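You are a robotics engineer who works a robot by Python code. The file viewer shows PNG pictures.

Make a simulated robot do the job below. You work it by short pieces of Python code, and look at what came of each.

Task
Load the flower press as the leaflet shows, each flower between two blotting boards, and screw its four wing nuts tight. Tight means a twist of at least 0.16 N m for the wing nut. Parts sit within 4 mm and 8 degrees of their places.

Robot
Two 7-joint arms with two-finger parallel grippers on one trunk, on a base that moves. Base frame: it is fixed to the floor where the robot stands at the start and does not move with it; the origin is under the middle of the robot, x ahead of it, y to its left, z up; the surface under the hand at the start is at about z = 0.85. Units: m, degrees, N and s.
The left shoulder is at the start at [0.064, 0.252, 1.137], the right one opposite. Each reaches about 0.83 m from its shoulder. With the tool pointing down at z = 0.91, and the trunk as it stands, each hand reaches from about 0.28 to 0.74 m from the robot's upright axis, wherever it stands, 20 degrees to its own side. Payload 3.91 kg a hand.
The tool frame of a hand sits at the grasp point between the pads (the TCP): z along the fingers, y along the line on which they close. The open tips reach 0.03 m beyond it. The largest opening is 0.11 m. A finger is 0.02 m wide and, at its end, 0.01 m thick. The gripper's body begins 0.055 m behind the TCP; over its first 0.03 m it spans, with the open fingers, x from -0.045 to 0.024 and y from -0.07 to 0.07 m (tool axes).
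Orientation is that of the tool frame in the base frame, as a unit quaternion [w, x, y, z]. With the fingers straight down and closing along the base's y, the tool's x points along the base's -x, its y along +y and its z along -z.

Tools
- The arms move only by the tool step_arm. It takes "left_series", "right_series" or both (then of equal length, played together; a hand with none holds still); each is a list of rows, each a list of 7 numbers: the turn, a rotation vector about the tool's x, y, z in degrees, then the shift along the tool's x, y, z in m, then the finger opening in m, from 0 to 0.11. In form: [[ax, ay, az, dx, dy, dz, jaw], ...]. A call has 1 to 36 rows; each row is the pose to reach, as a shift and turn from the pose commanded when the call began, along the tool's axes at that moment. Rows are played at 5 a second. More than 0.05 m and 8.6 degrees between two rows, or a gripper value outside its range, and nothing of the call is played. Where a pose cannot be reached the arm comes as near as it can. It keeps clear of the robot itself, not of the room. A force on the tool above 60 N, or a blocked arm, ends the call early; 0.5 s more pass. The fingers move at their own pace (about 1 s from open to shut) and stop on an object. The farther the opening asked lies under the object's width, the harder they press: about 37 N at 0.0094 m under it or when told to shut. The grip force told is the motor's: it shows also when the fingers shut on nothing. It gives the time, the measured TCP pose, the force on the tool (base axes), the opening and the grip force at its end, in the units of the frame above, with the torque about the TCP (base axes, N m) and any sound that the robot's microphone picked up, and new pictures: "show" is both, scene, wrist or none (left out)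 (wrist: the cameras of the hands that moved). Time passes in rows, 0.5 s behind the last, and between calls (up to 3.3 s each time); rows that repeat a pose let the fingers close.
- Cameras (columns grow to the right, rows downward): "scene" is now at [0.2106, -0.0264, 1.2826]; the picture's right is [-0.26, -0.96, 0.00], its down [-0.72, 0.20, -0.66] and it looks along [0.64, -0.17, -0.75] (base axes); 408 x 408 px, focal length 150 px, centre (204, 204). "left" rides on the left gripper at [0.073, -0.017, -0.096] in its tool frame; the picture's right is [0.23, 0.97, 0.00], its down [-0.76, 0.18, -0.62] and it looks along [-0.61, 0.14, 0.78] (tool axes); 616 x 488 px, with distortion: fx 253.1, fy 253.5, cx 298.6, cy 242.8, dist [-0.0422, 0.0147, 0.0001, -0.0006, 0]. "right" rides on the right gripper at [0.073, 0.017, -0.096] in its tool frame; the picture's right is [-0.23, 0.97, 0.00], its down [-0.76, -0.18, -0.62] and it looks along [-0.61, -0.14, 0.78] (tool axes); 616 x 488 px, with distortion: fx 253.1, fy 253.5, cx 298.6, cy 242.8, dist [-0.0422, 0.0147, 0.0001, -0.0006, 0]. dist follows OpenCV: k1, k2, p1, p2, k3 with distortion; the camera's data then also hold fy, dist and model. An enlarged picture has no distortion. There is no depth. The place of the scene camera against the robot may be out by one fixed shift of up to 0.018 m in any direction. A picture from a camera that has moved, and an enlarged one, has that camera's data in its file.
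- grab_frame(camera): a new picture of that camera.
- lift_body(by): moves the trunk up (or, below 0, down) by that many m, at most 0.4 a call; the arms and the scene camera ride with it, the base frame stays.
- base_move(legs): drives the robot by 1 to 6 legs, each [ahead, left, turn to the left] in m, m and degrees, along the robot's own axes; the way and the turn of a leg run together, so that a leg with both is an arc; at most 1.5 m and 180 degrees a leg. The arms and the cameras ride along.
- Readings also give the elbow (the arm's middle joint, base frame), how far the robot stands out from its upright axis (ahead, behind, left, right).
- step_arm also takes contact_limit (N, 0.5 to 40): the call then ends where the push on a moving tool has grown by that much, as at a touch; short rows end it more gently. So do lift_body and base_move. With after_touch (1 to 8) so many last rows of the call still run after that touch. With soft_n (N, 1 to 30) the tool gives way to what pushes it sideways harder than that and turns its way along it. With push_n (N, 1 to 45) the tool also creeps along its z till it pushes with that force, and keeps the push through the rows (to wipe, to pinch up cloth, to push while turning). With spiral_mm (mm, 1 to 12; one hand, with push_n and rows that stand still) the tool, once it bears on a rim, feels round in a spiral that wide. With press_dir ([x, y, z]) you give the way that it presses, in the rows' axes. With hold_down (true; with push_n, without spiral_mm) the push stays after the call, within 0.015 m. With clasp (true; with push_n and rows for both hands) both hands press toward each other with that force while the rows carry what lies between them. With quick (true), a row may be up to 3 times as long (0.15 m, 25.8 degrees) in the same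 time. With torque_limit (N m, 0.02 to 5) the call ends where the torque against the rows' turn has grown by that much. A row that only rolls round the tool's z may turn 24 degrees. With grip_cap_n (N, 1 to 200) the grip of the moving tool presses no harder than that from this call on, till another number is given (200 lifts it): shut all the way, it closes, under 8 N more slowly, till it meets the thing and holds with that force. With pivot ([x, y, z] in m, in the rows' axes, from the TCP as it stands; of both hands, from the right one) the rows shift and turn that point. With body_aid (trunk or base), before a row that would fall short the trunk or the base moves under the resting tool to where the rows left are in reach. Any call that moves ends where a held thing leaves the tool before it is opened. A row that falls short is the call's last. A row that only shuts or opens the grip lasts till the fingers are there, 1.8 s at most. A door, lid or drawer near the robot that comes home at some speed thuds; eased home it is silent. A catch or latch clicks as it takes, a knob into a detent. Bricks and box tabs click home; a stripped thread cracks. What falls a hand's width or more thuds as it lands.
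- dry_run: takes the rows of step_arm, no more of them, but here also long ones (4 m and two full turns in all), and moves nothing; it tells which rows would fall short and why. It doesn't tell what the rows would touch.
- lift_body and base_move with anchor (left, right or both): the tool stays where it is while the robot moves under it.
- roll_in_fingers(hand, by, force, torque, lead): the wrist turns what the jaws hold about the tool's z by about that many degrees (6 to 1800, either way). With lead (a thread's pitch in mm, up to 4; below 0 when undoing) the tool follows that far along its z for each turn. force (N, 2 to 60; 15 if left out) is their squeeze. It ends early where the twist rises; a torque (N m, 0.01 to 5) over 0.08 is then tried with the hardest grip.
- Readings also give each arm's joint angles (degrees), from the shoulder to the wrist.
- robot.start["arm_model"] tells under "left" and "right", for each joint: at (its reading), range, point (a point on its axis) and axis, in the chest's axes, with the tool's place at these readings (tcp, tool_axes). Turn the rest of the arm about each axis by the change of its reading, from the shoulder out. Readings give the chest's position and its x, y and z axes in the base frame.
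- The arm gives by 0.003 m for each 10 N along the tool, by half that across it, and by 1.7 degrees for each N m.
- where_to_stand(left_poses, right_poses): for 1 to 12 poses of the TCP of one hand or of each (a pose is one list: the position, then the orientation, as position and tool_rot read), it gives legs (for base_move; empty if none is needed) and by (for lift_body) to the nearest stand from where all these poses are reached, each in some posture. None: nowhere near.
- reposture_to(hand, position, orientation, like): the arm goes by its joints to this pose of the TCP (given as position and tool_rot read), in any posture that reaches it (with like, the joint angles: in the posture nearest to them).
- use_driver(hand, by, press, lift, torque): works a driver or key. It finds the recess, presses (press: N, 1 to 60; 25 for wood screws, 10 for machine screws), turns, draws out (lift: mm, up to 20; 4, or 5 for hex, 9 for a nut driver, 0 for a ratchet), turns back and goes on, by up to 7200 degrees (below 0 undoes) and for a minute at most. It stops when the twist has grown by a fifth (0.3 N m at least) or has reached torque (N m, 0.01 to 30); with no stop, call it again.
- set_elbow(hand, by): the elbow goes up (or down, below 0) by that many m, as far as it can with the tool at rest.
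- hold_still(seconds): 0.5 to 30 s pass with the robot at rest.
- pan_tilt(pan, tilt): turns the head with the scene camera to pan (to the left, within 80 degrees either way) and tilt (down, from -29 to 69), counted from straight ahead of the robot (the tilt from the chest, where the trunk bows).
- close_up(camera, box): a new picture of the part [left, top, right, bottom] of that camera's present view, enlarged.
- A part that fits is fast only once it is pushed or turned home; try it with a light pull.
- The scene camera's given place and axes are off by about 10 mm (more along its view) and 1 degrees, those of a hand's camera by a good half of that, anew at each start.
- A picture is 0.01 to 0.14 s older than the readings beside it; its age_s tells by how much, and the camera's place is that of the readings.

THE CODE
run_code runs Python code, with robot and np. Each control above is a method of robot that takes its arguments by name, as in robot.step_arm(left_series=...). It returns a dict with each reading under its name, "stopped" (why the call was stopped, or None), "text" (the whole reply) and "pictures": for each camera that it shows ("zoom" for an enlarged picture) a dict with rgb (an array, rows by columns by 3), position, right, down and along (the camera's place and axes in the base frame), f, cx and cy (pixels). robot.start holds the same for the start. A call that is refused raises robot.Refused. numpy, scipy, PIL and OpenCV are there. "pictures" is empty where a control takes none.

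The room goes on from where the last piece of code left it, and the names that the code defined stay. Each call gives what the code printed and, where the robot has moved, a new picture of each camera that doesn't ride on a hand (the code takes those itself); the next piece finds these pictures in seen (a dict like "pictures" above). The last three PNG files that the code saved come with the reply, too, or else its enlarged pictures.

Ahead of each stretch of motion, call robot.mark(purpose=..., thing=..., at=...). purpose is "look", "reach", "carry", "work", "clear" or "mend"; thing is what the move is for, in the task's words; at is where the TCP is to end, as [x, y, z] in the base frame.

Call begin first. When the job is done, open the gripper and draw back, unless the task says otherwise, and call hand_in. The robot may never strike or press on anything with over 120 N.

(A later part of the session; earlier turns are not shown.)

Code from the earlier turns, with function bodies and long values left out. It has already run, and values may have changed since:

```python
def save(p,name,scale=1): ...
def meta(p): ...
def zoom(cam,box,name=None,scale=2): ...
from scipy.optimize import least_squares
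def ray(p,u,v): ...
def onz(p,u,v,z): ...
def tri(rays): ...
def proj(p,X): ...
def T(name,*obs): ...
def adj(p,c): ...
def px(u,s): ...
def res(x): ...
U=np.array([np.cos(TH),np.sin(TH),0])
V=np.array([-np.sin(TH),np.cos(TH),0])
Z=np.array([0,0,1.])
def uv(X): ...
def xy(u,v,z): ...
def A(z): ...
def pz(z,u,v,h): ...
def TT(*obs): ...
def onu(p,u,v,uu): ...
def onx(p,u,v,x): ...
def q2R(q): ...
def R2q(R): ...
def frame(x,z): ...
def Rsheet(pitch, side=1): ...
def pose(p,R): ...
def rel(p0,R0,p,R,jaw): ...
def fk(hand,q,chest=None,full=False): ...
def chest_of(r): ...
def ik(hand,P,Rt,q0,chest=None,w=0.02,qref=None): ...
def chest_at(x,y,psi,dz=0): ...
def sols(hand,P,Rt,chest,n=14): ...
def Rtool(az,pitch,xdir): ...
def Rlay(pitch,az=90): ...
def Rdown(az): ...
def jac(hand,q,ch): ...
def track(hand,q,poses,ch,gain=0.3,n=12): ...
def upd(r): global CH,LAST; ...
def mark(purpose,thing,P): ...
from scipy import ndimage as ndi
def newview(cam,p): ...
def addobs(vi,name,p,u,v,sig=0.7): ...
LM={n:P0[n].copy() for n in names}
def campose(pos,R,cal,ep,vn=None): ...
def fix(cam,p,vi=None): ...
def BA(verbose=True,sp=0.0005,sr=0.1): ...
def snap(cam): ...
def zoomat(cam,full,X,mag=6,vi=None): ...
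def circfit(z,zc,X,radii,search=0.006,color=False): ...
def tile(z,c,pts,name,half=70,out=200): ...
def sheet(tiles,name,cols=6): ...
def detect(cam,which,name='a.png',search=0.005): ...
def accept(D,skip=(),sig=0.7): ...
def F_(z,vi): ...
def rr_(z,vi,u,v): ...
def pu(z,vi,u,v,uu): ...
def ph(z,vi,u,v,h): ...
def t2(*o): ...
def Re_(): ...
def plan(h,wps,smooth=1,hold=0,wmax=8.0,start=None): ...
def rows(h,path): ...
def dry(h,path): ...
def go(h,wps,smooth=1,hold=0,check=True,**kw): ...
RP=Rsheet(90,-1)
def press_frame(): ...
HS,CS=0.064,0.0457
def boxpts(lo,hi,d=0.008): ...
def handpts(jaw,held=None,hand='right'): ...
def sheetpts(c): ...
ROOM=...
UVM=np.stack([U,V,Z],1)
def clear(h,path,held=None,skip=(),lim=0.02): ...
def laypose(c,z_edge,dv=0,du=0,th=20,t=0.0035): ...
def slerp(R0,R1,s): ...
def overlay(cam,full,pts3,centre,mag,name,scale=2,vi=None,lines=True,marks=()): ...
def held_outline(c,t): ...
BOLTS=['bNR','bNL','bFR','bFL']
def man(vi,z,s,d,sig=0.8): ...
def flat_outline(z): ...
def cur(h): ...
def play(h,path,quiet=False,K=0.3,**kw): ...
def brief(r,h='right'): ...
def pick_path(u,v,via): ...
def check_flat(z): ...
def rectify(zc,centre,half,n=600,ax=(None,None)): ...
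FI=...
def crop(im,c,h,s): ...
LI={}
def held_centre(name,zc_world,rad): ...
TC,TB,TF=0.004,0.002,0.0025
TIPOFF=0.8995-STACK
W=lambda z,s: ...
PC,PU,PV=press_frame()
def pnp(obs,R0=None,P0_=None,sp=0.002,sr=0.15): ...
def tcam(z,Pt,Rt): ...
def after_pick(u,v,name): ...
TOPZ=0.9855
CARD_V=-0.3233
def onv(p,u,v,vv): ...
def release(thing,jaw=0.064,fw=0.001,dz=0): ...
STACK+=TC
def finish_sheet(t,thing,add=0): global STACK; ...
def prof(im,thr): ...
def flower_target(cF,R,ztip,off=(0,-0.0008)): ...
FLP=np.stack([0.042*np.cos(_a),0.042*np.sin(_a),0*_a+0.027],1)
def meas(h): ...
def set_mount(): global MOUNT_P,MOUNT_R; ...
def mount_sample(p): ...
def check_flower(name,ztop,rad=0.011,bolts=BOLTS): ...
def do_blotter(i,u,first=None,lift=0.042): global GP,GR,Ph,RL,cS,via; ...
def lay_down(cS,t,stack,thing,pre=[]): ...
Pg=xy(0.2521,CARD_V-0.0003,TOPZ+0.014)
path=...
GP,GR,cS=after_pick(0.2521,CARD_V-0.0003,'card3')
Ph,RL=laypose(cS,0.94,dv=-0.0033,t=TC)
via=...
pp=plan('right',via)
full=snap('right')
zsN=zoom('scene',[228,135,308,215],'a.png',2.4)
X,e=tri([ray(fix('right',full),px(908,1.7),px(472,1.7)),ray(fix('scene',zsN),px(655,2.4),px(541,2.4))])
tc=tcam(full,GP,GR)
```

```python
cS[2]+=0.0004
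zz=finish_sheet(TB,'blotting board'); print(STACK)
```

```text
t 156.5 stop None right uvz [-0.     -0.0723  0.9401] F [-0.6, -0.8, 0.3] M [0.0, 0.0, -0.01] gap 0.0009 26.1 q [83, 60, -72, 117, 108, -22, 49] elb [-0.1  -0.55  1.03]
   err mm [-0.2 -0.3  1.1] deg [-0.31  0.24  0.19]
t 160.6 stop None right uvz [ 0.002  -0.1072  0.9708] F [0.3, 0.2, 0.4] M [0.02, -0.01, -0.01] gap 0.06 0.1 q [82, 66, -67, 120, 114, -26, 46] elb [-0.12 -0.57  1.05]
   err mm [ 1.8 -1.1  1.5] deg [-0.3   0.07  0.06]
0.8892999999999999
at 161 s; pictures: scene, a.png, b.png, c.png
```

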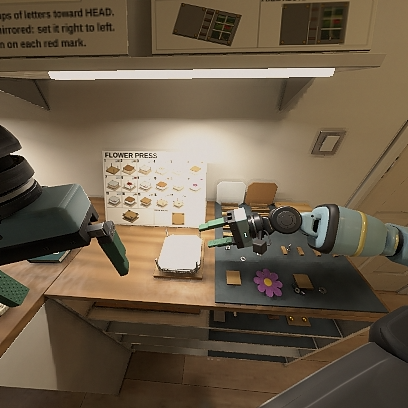

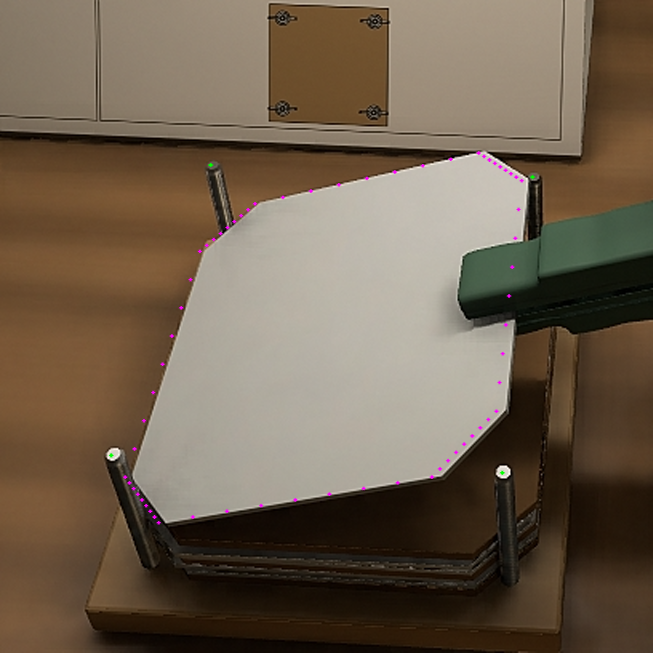

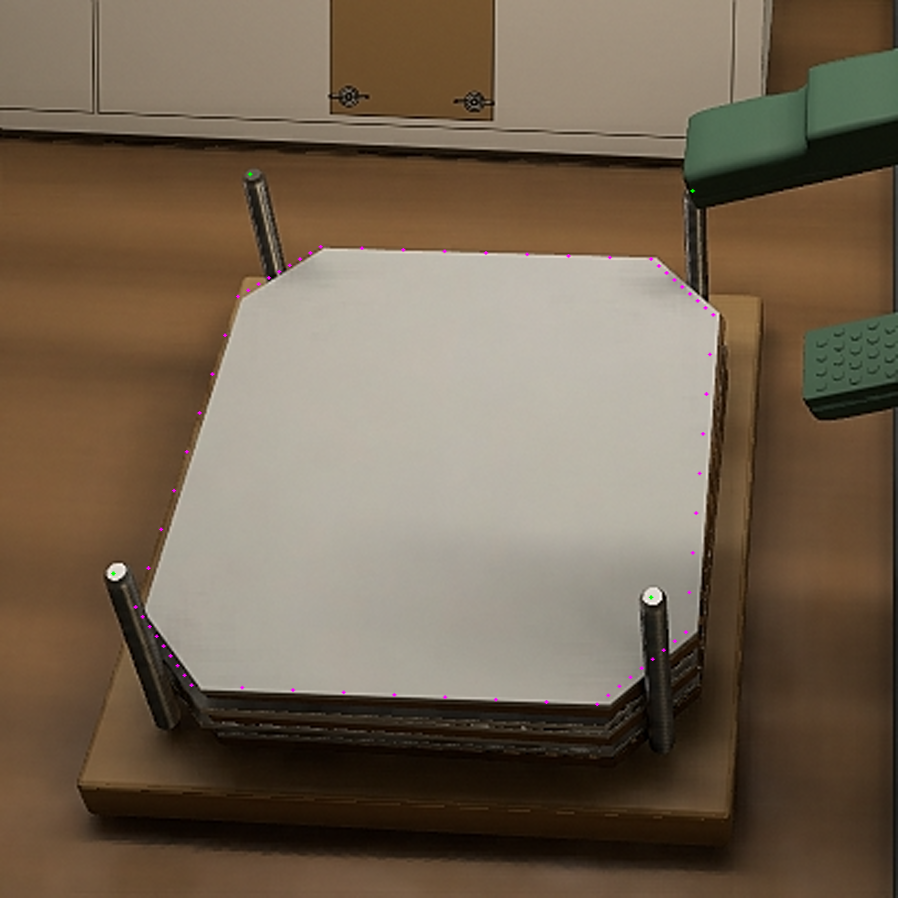

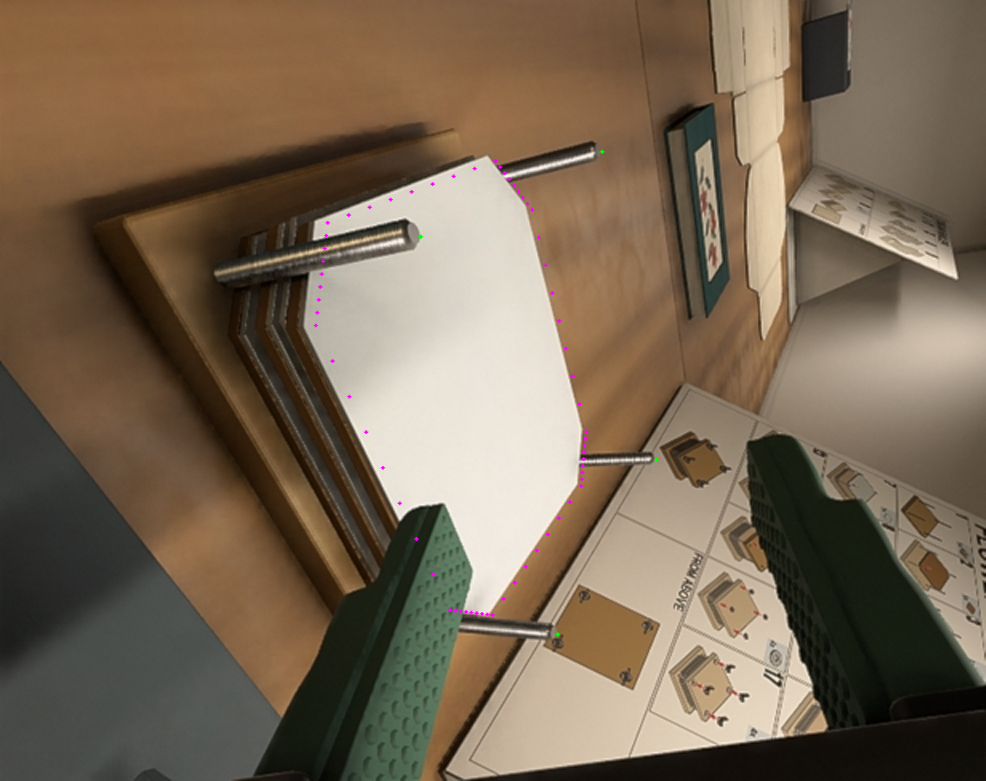

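```python
def prof2(im,thr):
    a=np.radians(np.arange(360)); r_=np.arange(70,245); im=im.astype(float)
    s=ndi.gaussian_filter((im[...,0]+im[...,2])/2/(im[...,1]+10),2)
    m=ndi.map_coordinates(s,[249.5-np.outer(np.sin(a),r_),249.5+np.outer(np.cos(a),r_)],order=1)>thr
    return np.array([r_[np.where(x)[0].max()] if x.any() else 70 for x in m],float)
pa,pb=prof2(LI['purple'],1.15),prof2(FI['purple'],1.15); ok=np.ones(360,bool); ok[295:318]=False
cc=[np.corrcoef(pa[ok],np.roll(pb,k)[ok])[0,1] for k in range(360)]
print([(k,round(float(cc[k]),3)) for k in range(360) if cc[k]>cc[k-1] and cc[k]>cc[(k+1)%360] and cc[k]>0.3])
D_=LM['purple'].copy(); print(uv(D_)); Pg=np.array([D_[0],D_[1],0.8618+TIPOFF]); RG=Rdown(180)
p=uv(LM['n4']); ROOM['n4']=([p[0]-0.015,p[1]-0.015,0.86],[p[0]+0.015,p[1]+0.015,0.875])
path=plan('right',[(xy(-0.04,-0.2,0.985),slerp(RL,RG,0.55),0.08,0.2),(Pg+0.045*Z,RG,0.091,0.15),(Pg,RG,0.09,0.06)])
clear('right',path,skip=('purple',)); t=dry('right',path); print(t)
```

```text
[(8, 0.906), (53, 0.881), (98, 0.931), (143, 0.884), (188, 0.89), (233, 0.901), (278, 0.862), (323, 0.896)]
[-0.0791 -0.2665  0.8667]
clearance mm: {'fing-mat': (5.2, 14), 'fing-n4': (5.7, 12), 'fing-table': (9.2, 14)} rows 15
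every row is in reach
at 161 s; pictures: scene
```

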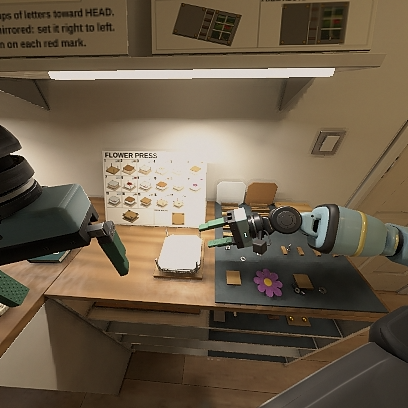

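```python
mark('reach','purple flower',Pg)
r=play('right',path)
cF,q=held_centre('purple',D_[2],0.011); print(cF,q)
assert not r['stopped'] and np.abs(cF[:2]).max()<0.003
P,R=cur('right')
r=play('right',[(P,RG,0.0)],grip_cap_n=4)
full=snap('right'); mount_sample(full)
z=overlay('right',full,None,D_,1.8,'a.png',1.8,marks=[D_])
cF,q=held_centre('purple',D_[2],0.011); print(cF,q)
ROOM.pop('purple'); ROOM['blockP']=([-0.092,-0.287,0.85],[-0.048,-0.243,0.8645])
P,R=cur('right'); RF=Rdown(180+97)
cF[1]=0
Pt=flower_target(cF,RF,STACK+0.003)
path=plan('right',[(P+0.025*Z,R,0,0.08),(P+0.078*Z+0.05*V+0.01*U,slerp(RG,RF,0.2),0,0.2),(Pt+0.06*Z-0.03*V,RF,0,0.22),(Pt+0.03*Z,RF,0,0.15),(Pt,RF,0,0.08)])
clear('right',[(a,b,0.078) for a,b,c in path],FLP,skip=('mat','table','blockP')); print(dry('right',path))
```

```text
t 163.9 stop None right uvz [-0.0795 -0.2672  0.8934] F [0.4, 0.1, -0.1] M [0.02, -0.03, 0.0] gap 0.0906 0.0 q [99, 69, -82, 138, 79, -89, 90] elb [-0.11 -0.58  1.09]
   err mm [-0.4 -0.7  0.2] deg [ 0.34  0.03 -0.03]
[-0.0003  0.0004  0.0277] 6.221753938529806
t 165.1 stop None right uvz [-0.0793 -0.2668  0.8935] F [-0.9, 0.7, -0.2] M [0.0, 0.0, 0.02] gap 0.0768 7.3 q [99, 68, -82, 138, 79, -89, 90] elb [-0.11 -0.57  1.09]
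   err mm [-0.2 -0.1  0.2] deg [-0.11 -0.01 -0.14]
cam-tcp mm [-0.3 -0.   1.2] mean [ 0.7 -0.1  0.3]
[-0.0012 -0.0008  0.028 ] 6.294970647206087
clearance mm: {'fing-n4': (11.5, 0), 'held-n4': (18.6, 0)} rows 19
every row is in reach
at 165 s; pictures: scene, a.png
```

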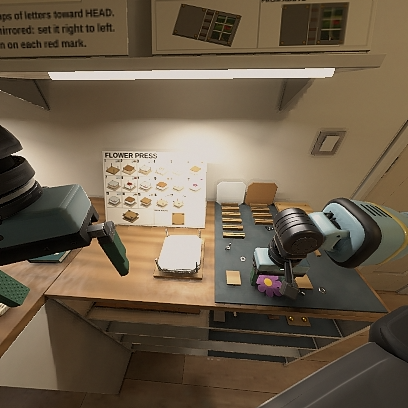

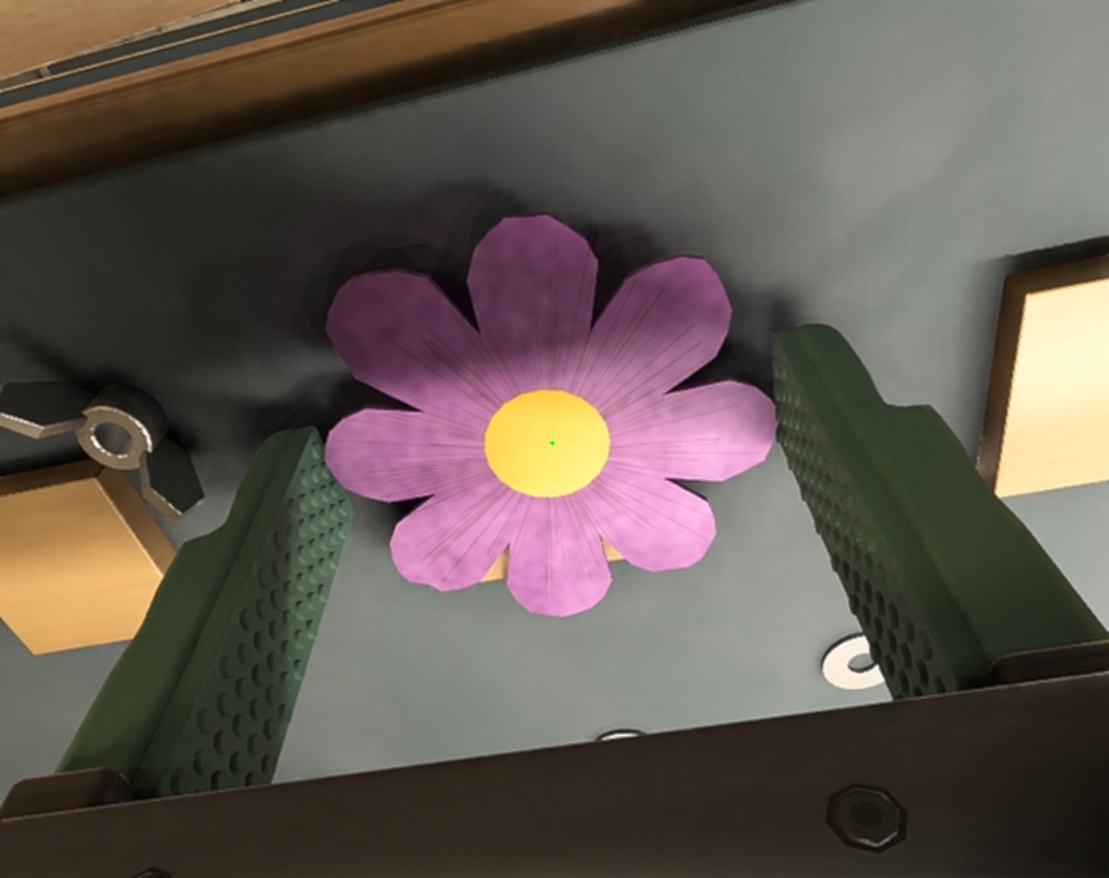

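```python
cF=np.array([-0.0005,0,0.0267]); Pt=flower_target(cF,RF,STACK+0.003)
path=plan('right',[(P+0.025*Z,R,0,0.08),(P+0.078*Z+0.05*V+0.01*U,slerp(RG,RF,0.2),0,0.2),(Pt+0.06*Z-0.03*V,RF,0,0.22),(Pt+0.03*Z,RF,0,0.15),(Pt,RF,0,0.08)])
mark('carry','purple flower',Pt-0.003*Z)
r=play('right',path)
full=snap('right'); mount_sample(full)
P,R=cur('right'); print('flower at',uv(P+R@cF),'press',uv(PC))
z=overlay('right',full,flat_outline(STACK),P+R@cF,1.1,'a.png',1.8,marks=[P+R@cF]+[LM[n] for n in BOLTS])
fs=snap('scene'); zs_=overlay('scene',fs,flat_outline(STACK),P+R@cF,6,'b.png',2.2,marks=[P+R@cF]+[LM[n] for n in BOLTS])
Dr=detect('right',['bNR','bFR'],'c.png',0.003)
```

```text
t 169.5 stop None right uvz [ 0.0005 -0.0023  0.9234] F [-0.9, 0.0, -0.1] M [0.0, 0.02, 0.01] gap 0.0767 6.8 q [110, 20, -85, 91, 84, -93, -5] elb [-0.02 -0.31  1.1 ]
   err mm [ 0.3  0.8 -0.3] deg [-0.12  0.23  0.23]
cam-tcp mm [-2.5 -0.1 -0.1] mean [-0.4 -0.1  0.2]
flower at [ 0.0001 -0.0023  0.8969] press [ 0.0001 -0.0018  0.9233]
bNR off mm [ 0.5 -1.1]; bFR off mm [-0.3 -0.4];
at 169 s; pictures: scene, a.png, b.png, c.png
```

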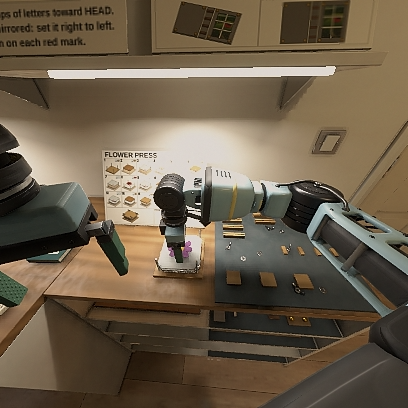

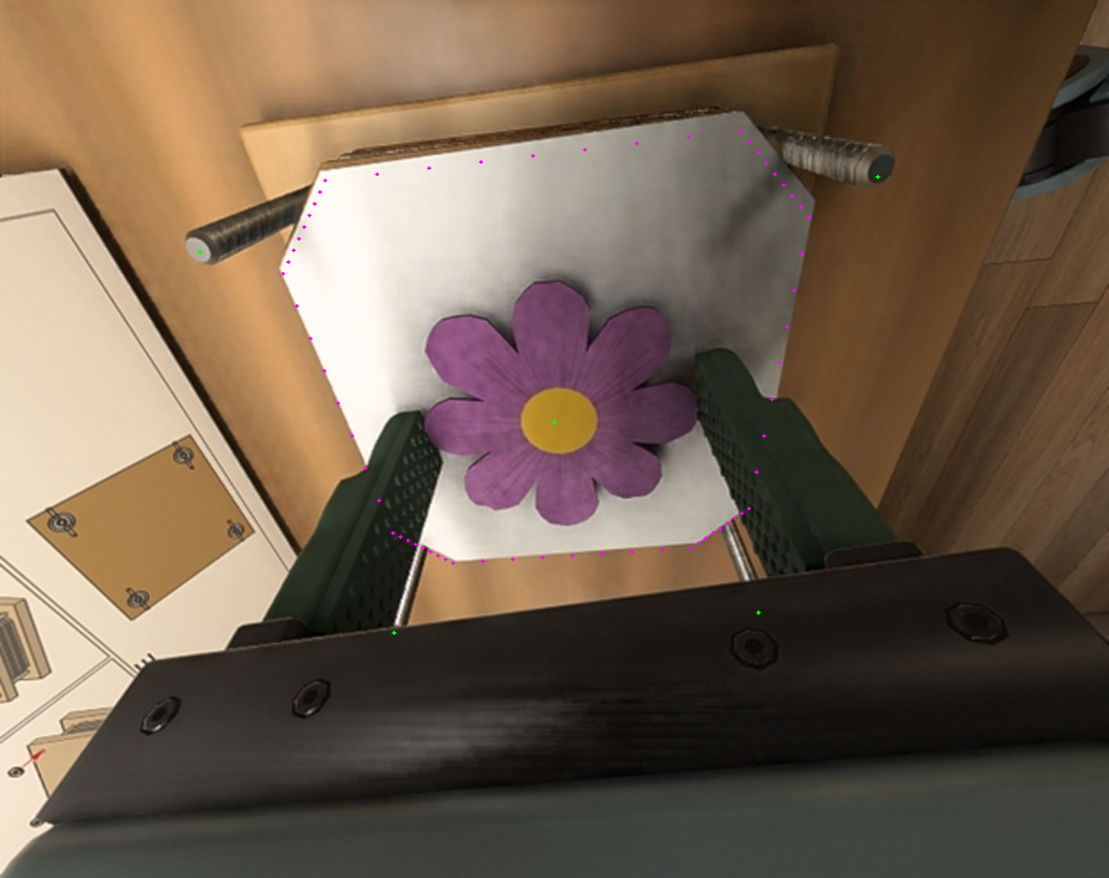

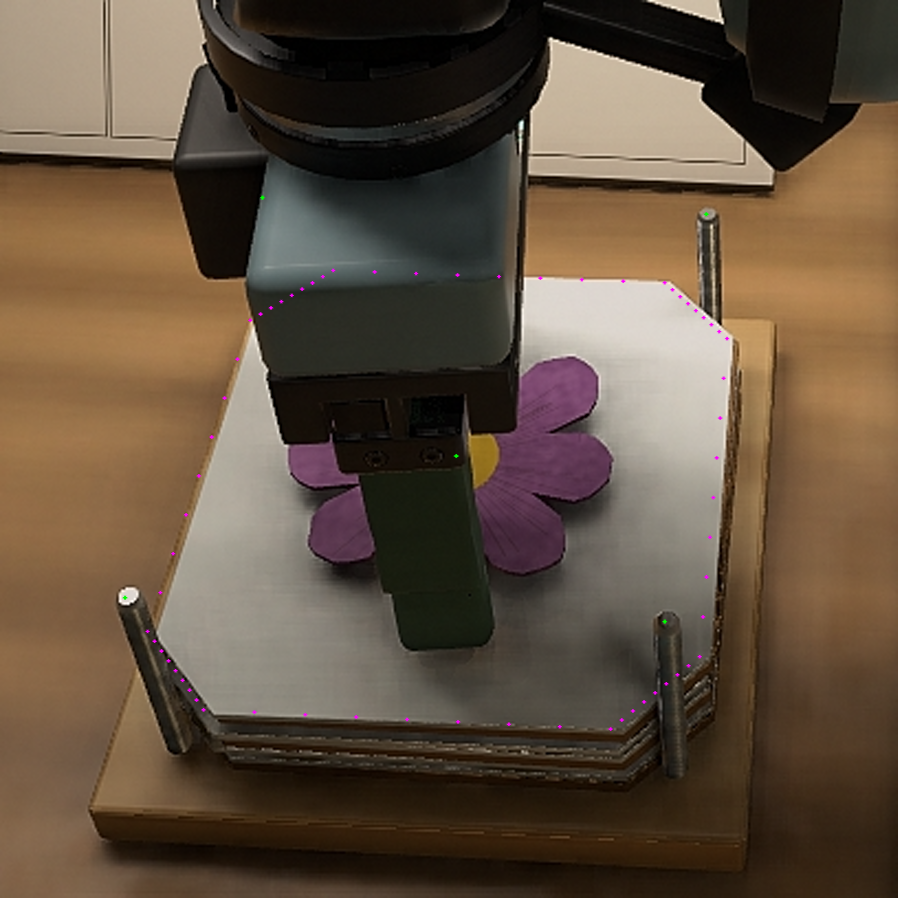

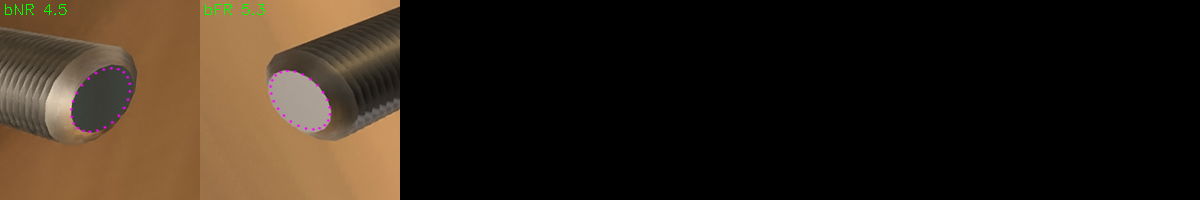

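```python
ob=[(Dr['det'][n][0],*Dr['det'][n][1],LM[n]) for n in ('bNR','bFR')]+[(z,px(u,1.8),px(v,1.8),LM[n]) for n,(u,v) in dict(cNR=(836,44),cFR=(241,126)).items()]
Pt_,Rt_=pnp(ob); Xf=onz(tcam(z,Pt_,Rt_),px(559,1.8),px(420.5,1.8),Pt_[2]-0.0267); e=Xf-PC; print(e@PU*1000,e@PV*1000,uv(Pt_))
P,R=cur('right'); d=-(e@PU)*PU+(-0.0008-e@PV)*PV; print(d@UVM)
assert np.linalg.norm(d)<0.003
path=[(P+d*min(1,(i+1)/2)-0.0008*(i+1)*Z,RF,0.0) for i in range(8)]
r=play('right',path,contact_limit=2.0)
```

```text
pnp shift mm [-1.86  1.26  0.05] deg [ 0.06  0.02 -0.11] res mm 0.51
-1.1596283822178015 0.2041652317956566 [-0.0016 -0.0016  0.9237]
[ 0.0012 -0.001   0.    ]
t 171.6 stop stopped in row 8 (right hand): the force on the tool changed by as much as was asked; the commanded pose now lies on the row's line, as far along as the tool got right uvz [-0.0004 -0.0035  0.9188] F [-0.4, 1.3, 0.8] M [0.03, -0.02, 0.0] gap 0.0767 6.7 q [110, 20, -85, 91, 84, -93, -6] elb [-0.02 -0.31  1.1 ]
    ["stopped in row 8 (right hand): the force on the tool changed by as much as was asked; the commanded pose now lies on the row's line, as far along as the tool got"]
   err mm [-1.8  0.3  1.6] deg [-0.12  0.23  0.23]
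at 172 s; pictures: scene
```

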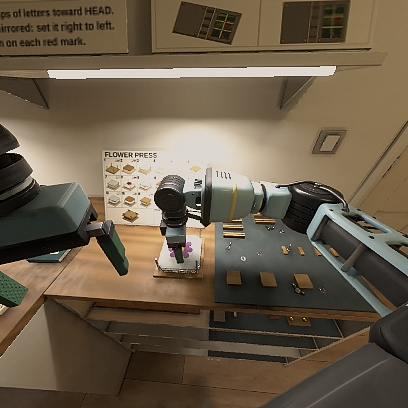

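```python
STACK=0.8883
P,R=cur('right')
mark('clear','purple flower',P+0.05*Z)
r=play('right',[(P+0.0004*Z,RF,0.087)],K=0.5)
def tilted(us,v,t,al=20,d=0.0145):
    a=np.radians(al); R=Rsheet(90-al,-1); n=np.cos(a)*U+np.sin(a)*Z
    g=t*np.cos(a)+d*np.sin(a); B=xy(us-t/2,v,TOPZ-d); return B+g/2*n-0.0305*R[:,2],R,g
Pg,RT,g=tilted(0.2902,-0.187,TB); print(uv(Pg),g)
P,R=cur('right')
path=plan('right',[(P+0.04*Z,RF,0.087,0.12),(xy(0.02,-0.06,1.005),slerp(RF,RT,0.2),0.05,0.2),(xy(0.1,-0.17,1.04),slerp(RF,RT,0.7),0.024,0.2),(xy(0.23,-0.187,1.04),RT,0.022,0.2),(Pg-0.033*RT[:,2],RT,0.022,0.12),(Pg,RT,0.02,0.05)])
clear('right',path); print(dry('right',path))
```

```text
t 172.2 stop None right uvz [-0.0007 -0.0035  0.919 ] F [1.1, -0.3, 0.7] M [-0.01, 0.04, 0.01] gap 0.0866 0.1 q [110, 20, -85, 91, 83, -93, -5] elb [-0.02 -0.31  1.1 ]
   err mm [-0.3  0.  -0.2] deg [-0.02 -0.41 -0.33]
[ 0.282  -0.187   1.0008] 0.006838677319794014
clearance mm: {'fing-bl6': (5.2, 16), 'body-wall': (7.3, 17), 'fing-wall': (14.0, 17)} rows 18
every row is in reach
at 172 s; pictures: scene
```

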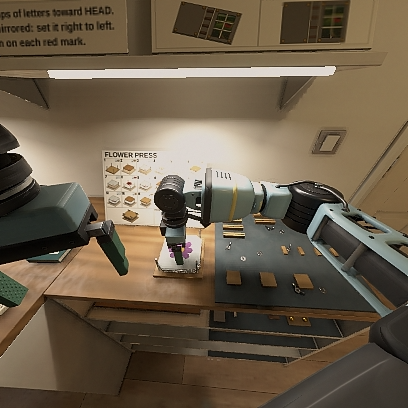

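```python
mark('reach','blotting board',Pg)
path=plan('right',[(P+0.04*Z,RF,0.087,0.12),(xy(0.02,-0.06,1.005),slerp(RF,RT,0.2),0.05,0.2),(xy(0.1,-0.17,1.04),slerp(RF,RT,0.7),0.024,0.2),(xy(0.23,-0.187,1.04),RT,0.022,0.2),(Pg-0.035*RT[:,2],RT,0.022,0.12),(Pg-0.018*RT[:,2],RT,0.02,0.07)])
r=play('right',path,grip_cap_n=20)
r=play('right',plan('right',[(Pg,RT,0.016,0.024)],smooth=0),contact_limit=4)
check_flower('purple',STACK+TF)
full=snap('right'); mount_sample(full); P,R=cur('right')
top=[xy(0.2902,-0.187+s*CS,TOPZ) for s in (1,-1)]+[xy(0.2902,-0.187-HS,TOPZ-HS+CS)]
z=overlay('right',full,None,P+0.02*R[:,2]+0.01*R[:,0],1.0,'a.png',1.8,marks=top)
```

```text
t 175.9 stop None right uvz [ 0.2757 -0.1881  1.0173] F [0.6, -0.1, 0.4] M [-0.01, -0.01, 0.0] gap 0.02 0.1 q [120, 34, -82, 59, 72, -85, -44] elb [-0.02 -0.39  1.15]
   err mm [-0.1 -1.1 -0.4] deg [ 0.33 -0.27 -0.2 ]
t 177.3 stop None right uvz [ 0.2833 -0.1882  1.0024] F [0.7, -0.7, -0.1] M [-0.01, 0.0, 0.0] gap 0.016 0.1 q [118, 33, -82, 57, 72, -83, -45] elb [-0.02 -0.39  1.14]
   err mm [ 1.4 -1.2  1.6] deg [ 0.34 -0.26 -0.27]
purple off centre mm (u,v) [ 0.4 -0.1] view shift [ 0.2 -0.6  0. ] 3.960589752314317
cam-tcp mm [-1.3 -0.5 -0. ] mean [-0.6 -0.2  0.1]
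at 177 s; pictures: scene, b.png, a.png
```

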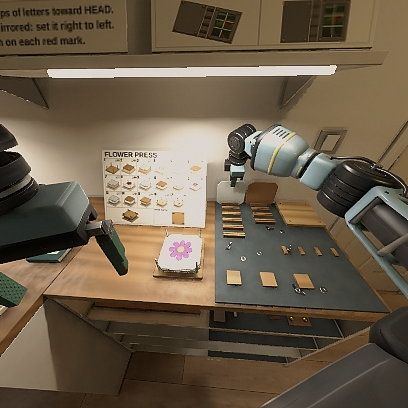

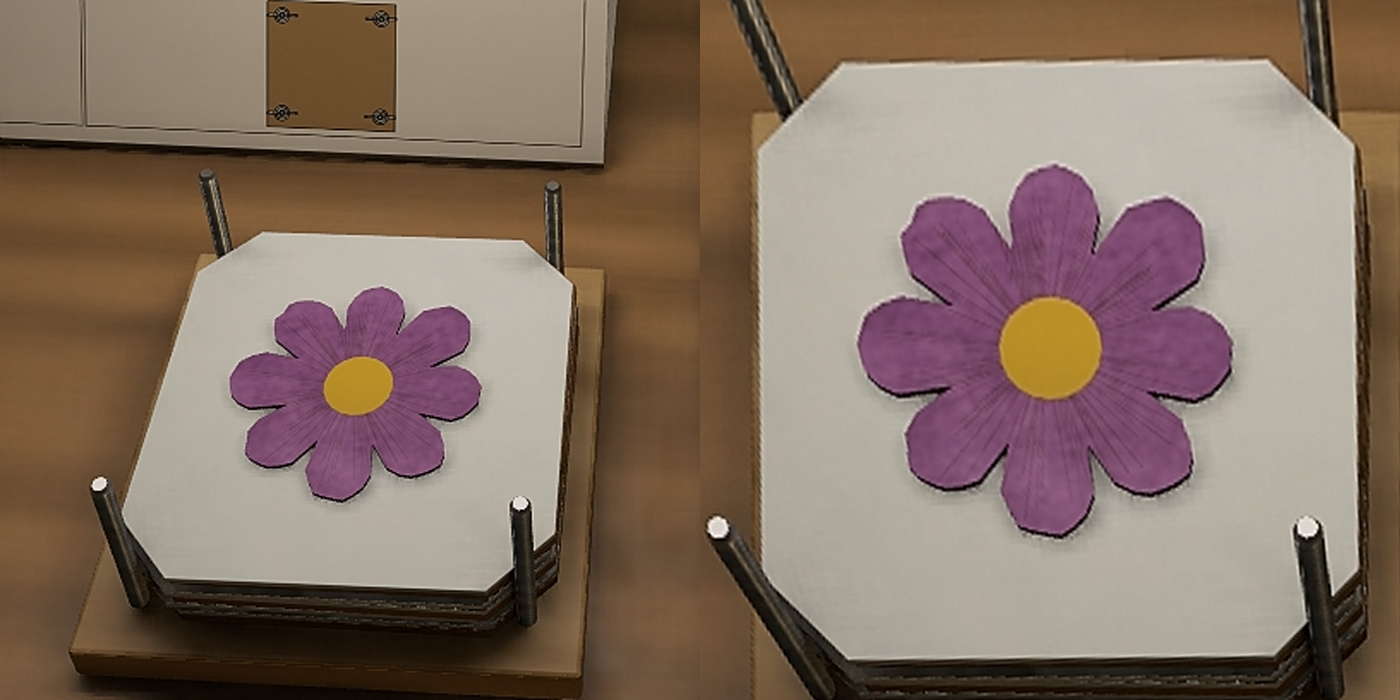

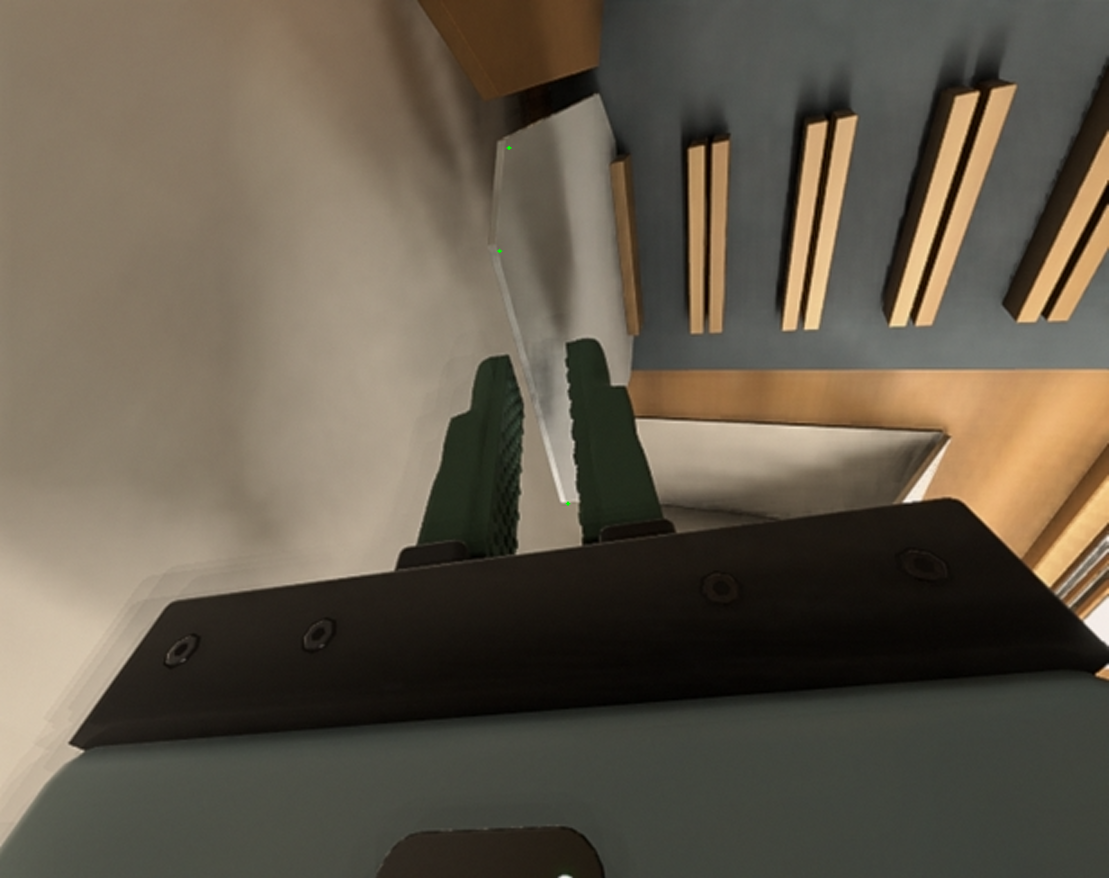

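```python
P,R=cur('right')
r=play('right',[(P+0.0004*U,RT,0.0)],grip_cap_n=20)
full=snap('right'); save(full,'a.png',1.5)
```

```text
t 178.1 stop None right uvz [ 0.2817 -0.1872  1.0021] F [-2.1, 1.1, 0.6] M [0.15, 0.33, -0.04] gap 0.0049 28.9 q [118, 32, -82, 56, 72, -84, -45] elb [-0.02 -0.39  1.14]
   err mm [-1.1  0.2  0.8] deg [ 0.02  0.45 -0.23]
at 178 s; pictures: scene, a.png
```

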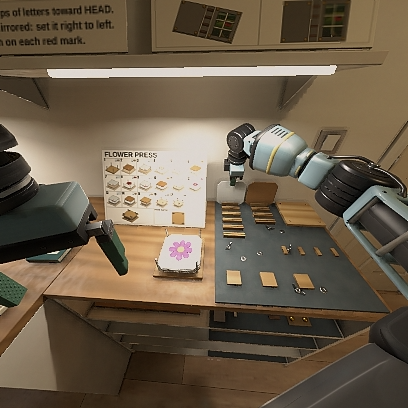

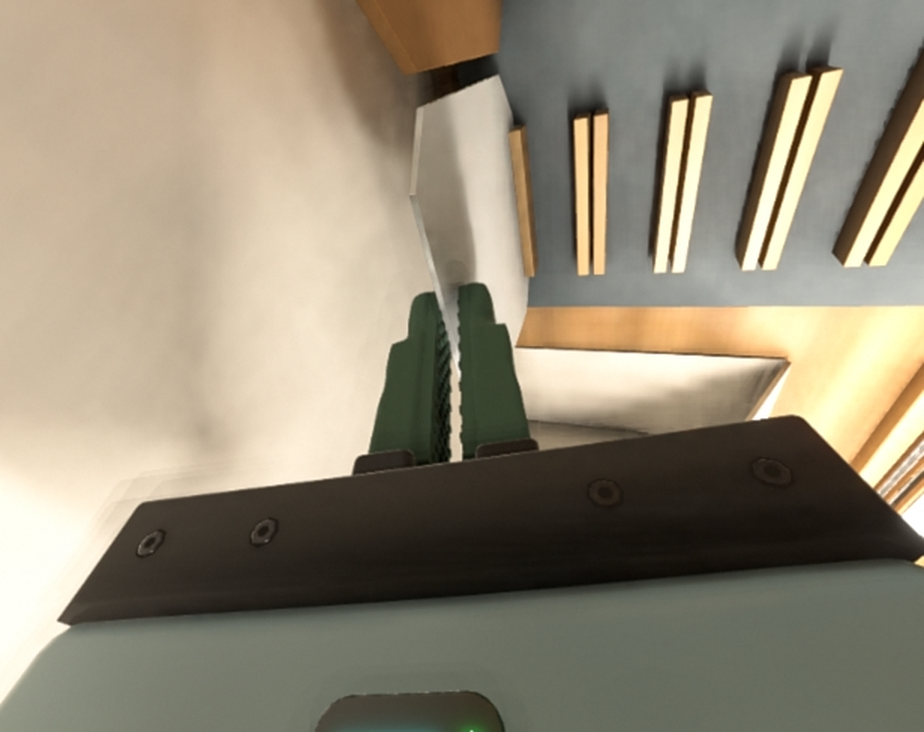

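```python
ROOM.pop('bl6'); GP,GR=cur('right'); cS=np.array([0,0,0.0305-0.0135+HS])
Ph,RL=laypose(cS,0.94,dv=-0.0033,t=TB)
via=[(GP+0.014*Z-0.0012*U,RT,0,0.04),(GP+0.026*Z-0.012*U,RT,0,0.08),(GP+0.04*Z-0.07*U,RT,0,0.15),(xy(0.11,-0.195,1.06),slerp(RT,RL,0.17),0,0.2),(xy(0.01,-0.15,1.05),slerp(RT,RL,0.68),0,0.2),(Ph+0.01*Z,RL,0,0.2),(Ph,RL,0,0.1)]
path=plan('right',via); print([np.round((p[0]-GP)@UVM*1000,1).tolist() for p in path[:6]])
clear('right',path,sheetpts(cS),skip=('railB','mat','table')); print(dry('right',path))
```

```text
[[-0.2, -0.0, 1.9], [-1.1, -0.0, 7.9], [-5.7, -0.0, 16.7], [-19.8, -0.0, 25.9], [-44.4, -0.1, 33.8], [-75.4, -0.9, 40.6]]
clearance mm: {'held-wall': (0.0, 0), 'body-wall': (6.7, 0), 'held-card4': (9.0, 0), 'held-bNR': (13.4, 16), 'held-bFR': (18.5, 13), 'held-bNL': (18.7, 22)} rows 23
every row is in reach
at 178 s; pictures: scene
```

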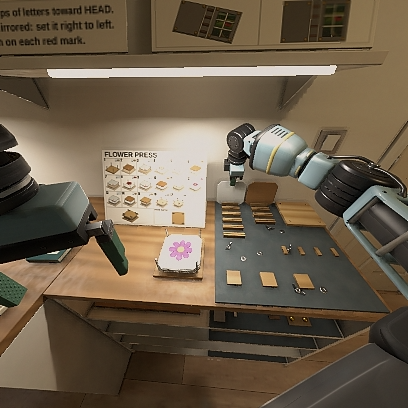

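```python
mark('carry','blotting board',Ph)
r=play('right',path)
ol=held_outline(cS,TB); bm=[LM[n] for n in BOLTS]
fs=snap('scene'); frt=snap('right'); mount_sample(frt)
zs_=overlay('scene',fs,ol,ol.mean(0)-0.015*Z,5.5,'b.png',2.5,marks=bm); zr_=overlay('right',frt,ol,ol.mean(0),1.5,'c.png',1.8,marks=bm)
```

```text
t 183.1 stop None right uvz [ 0.0012 -0.0783  0.9904] F [-0.3, -0.2, -0.9] M [0.0, 0.02, 0.01] gap 0.0012 18.2 q [88, 62, -70, 120, 106, -25, 57] elb [-0.1  -0.55  1.06]
   err mm [ 1.  -1.3 -0.1] deg [-0.04  0.02  0.16]
cam-tcp mm [0.3 2.4 1.4] mean [-0.4  0.3  0.4]
at 183 s; pictures: scene, b.png, c.png
```

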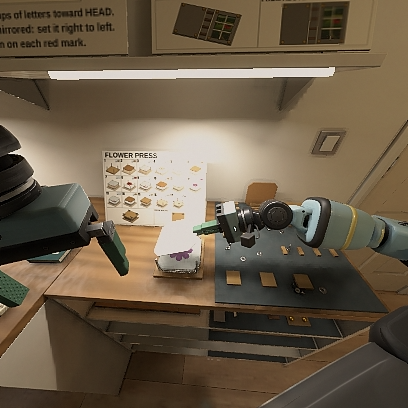

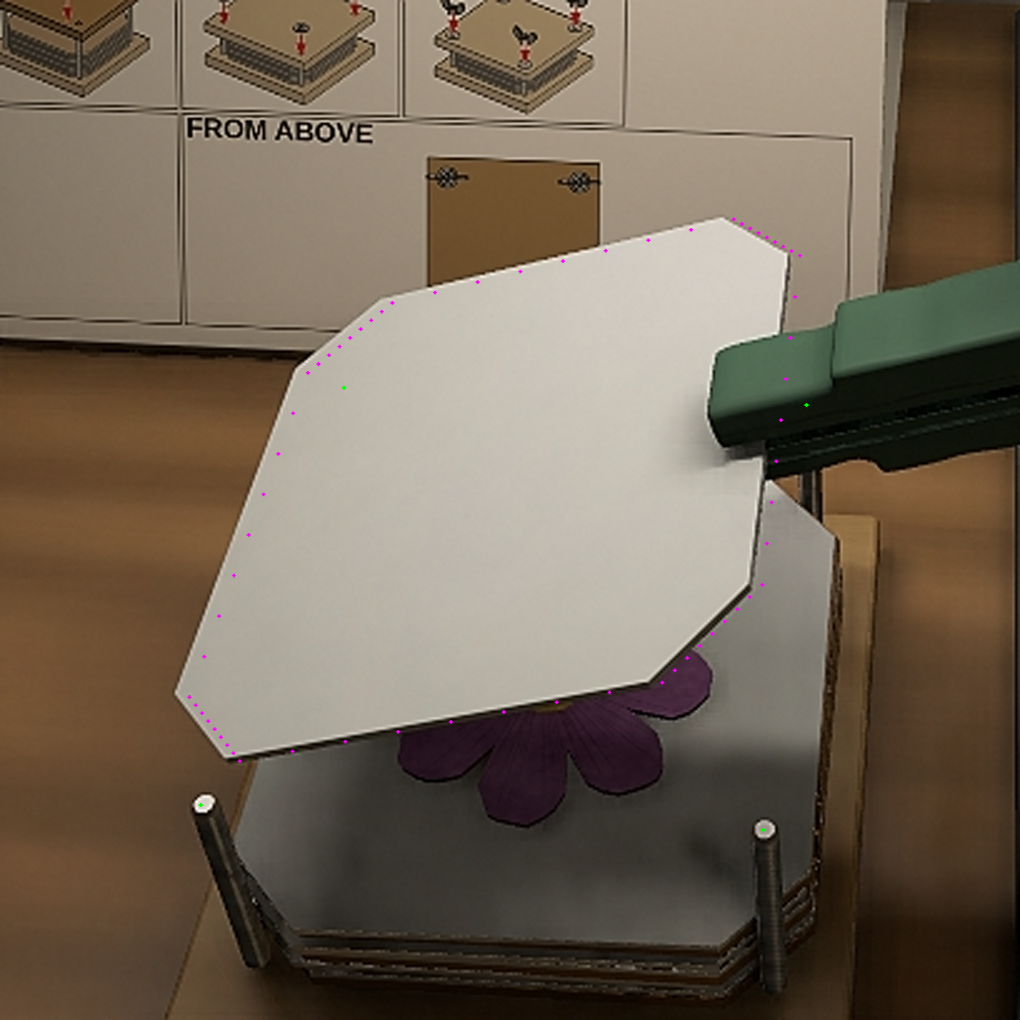

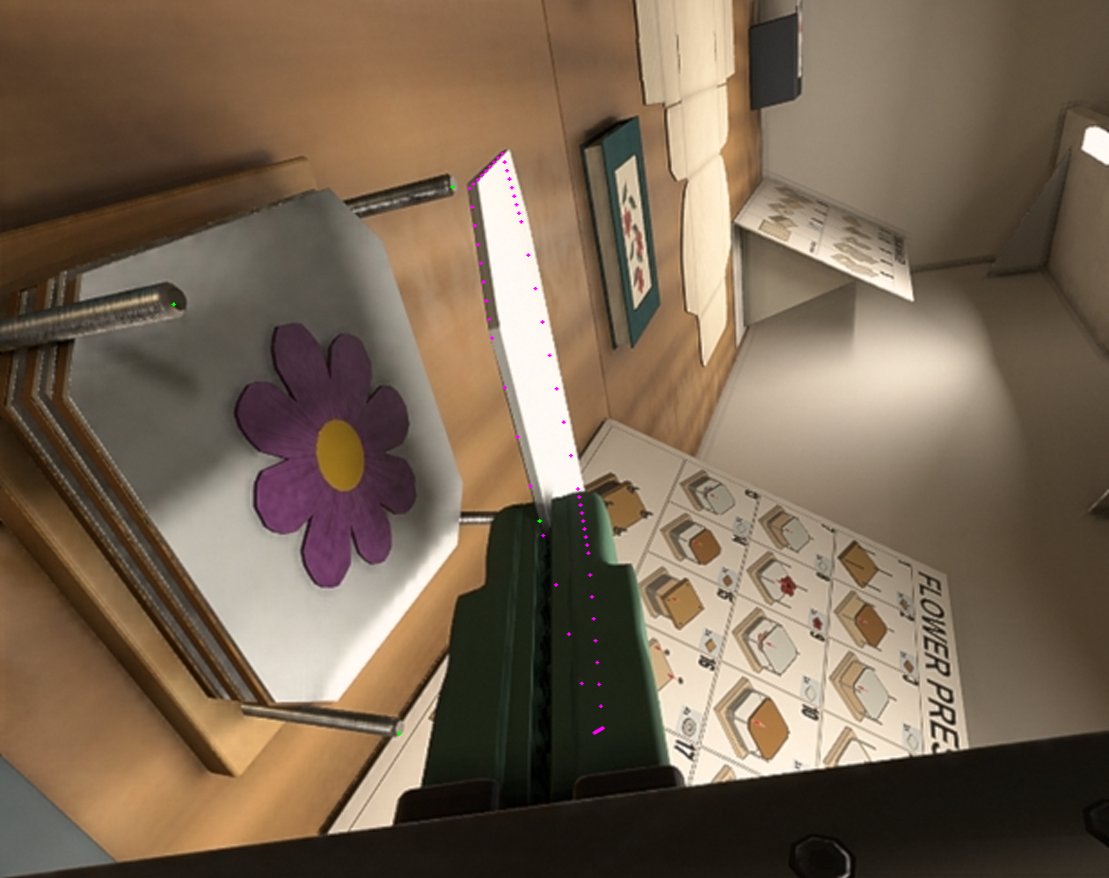

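```python
def refit_sheet(cS,t,z,s,corners,bolts):
    zc=fix('scene',z); d=np.mean([onz(zc,px(u,s),px(v,s),LM[n][2])-LM[n] for n,(u,v) in bolts.items()],0); zc['position']=zc['position']-d
    P,R=cur('right'); mod=np.array([[-HS,CS],[-CS,HS],[CS,HS],[HS,CS],[HS,-CS],[CS,-HS],[-CS,-HS],[-HS,-CS]])
    def f(x):
        ca,sa=np.cos(x[2]),np.sin(x[2]); m=mod@np.array([[ca,sa],[-sa,ca]])+x[:2]
        X=np.stack([m[:,0],0*m[:,0]+t/2,m[:,1]],1)@R.T+P
        return (proj(zc,X)-px(np.array(corners,float),s)).ravel()
    s_=least_squares(f,[cS[0],cS[2],0],x_scale=0.001); print('in hand',s_.x[:2],'turn deg',np.degrees(s_.x[2]),'rms px',np.sqrt(np.mean(s_.fun**2)))
    return np.array([s_.x[0],0,s_.x[1]])
cS=refit_sheet(cS,TB,zs_,2.5,[(382,298),(295,370),(175,692),(227,758),(649,683),(749,586),(789,255),(722,218)],dict(bNL=(204,803),bNR=(765,829)))
via=[(laypose(cS,0.93,dv=-0.003,t=TB)[0],RL,0,0.06)]
zz=finish_sheet(TB,'blotting board',add=TF); print(STACK)
```

```text
in hand [-0.001   0.0847] turn deg 0.2064856040098557 rms px 0.8122699752047888
t 184.7 stop None right uvz [ 0.0002 -0.0784  0.9436] F [-0.9, -1.2, 0.5] M [-0.01, -0.02, 0.0] gap 0.0012 17.8 q [81, 60, -70, 118, 107, -23, 49] elb [-0.1  -0.55  1.03]
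   err mm [ 1.  -1.   1.7] deg [-0.04  0.02  0.16]
t 188.3 stop None right uvz [-0.0005 -0.1115  0.9724] F [-0.1, 0.3, 0.2] M [0.04, 0.01, 0.03] gap 0.0597 0.0 q [80, 67, -64, 121, 114, -26, 46] elb [-0.12 -0.58  1.05]
   err mm [-0.1  0.1 -0. ] deg [-0.12 -0.03 -0.05]
0.8927999999999999
at 188 s; pictures: scene, a.png, b.png, c.png
```

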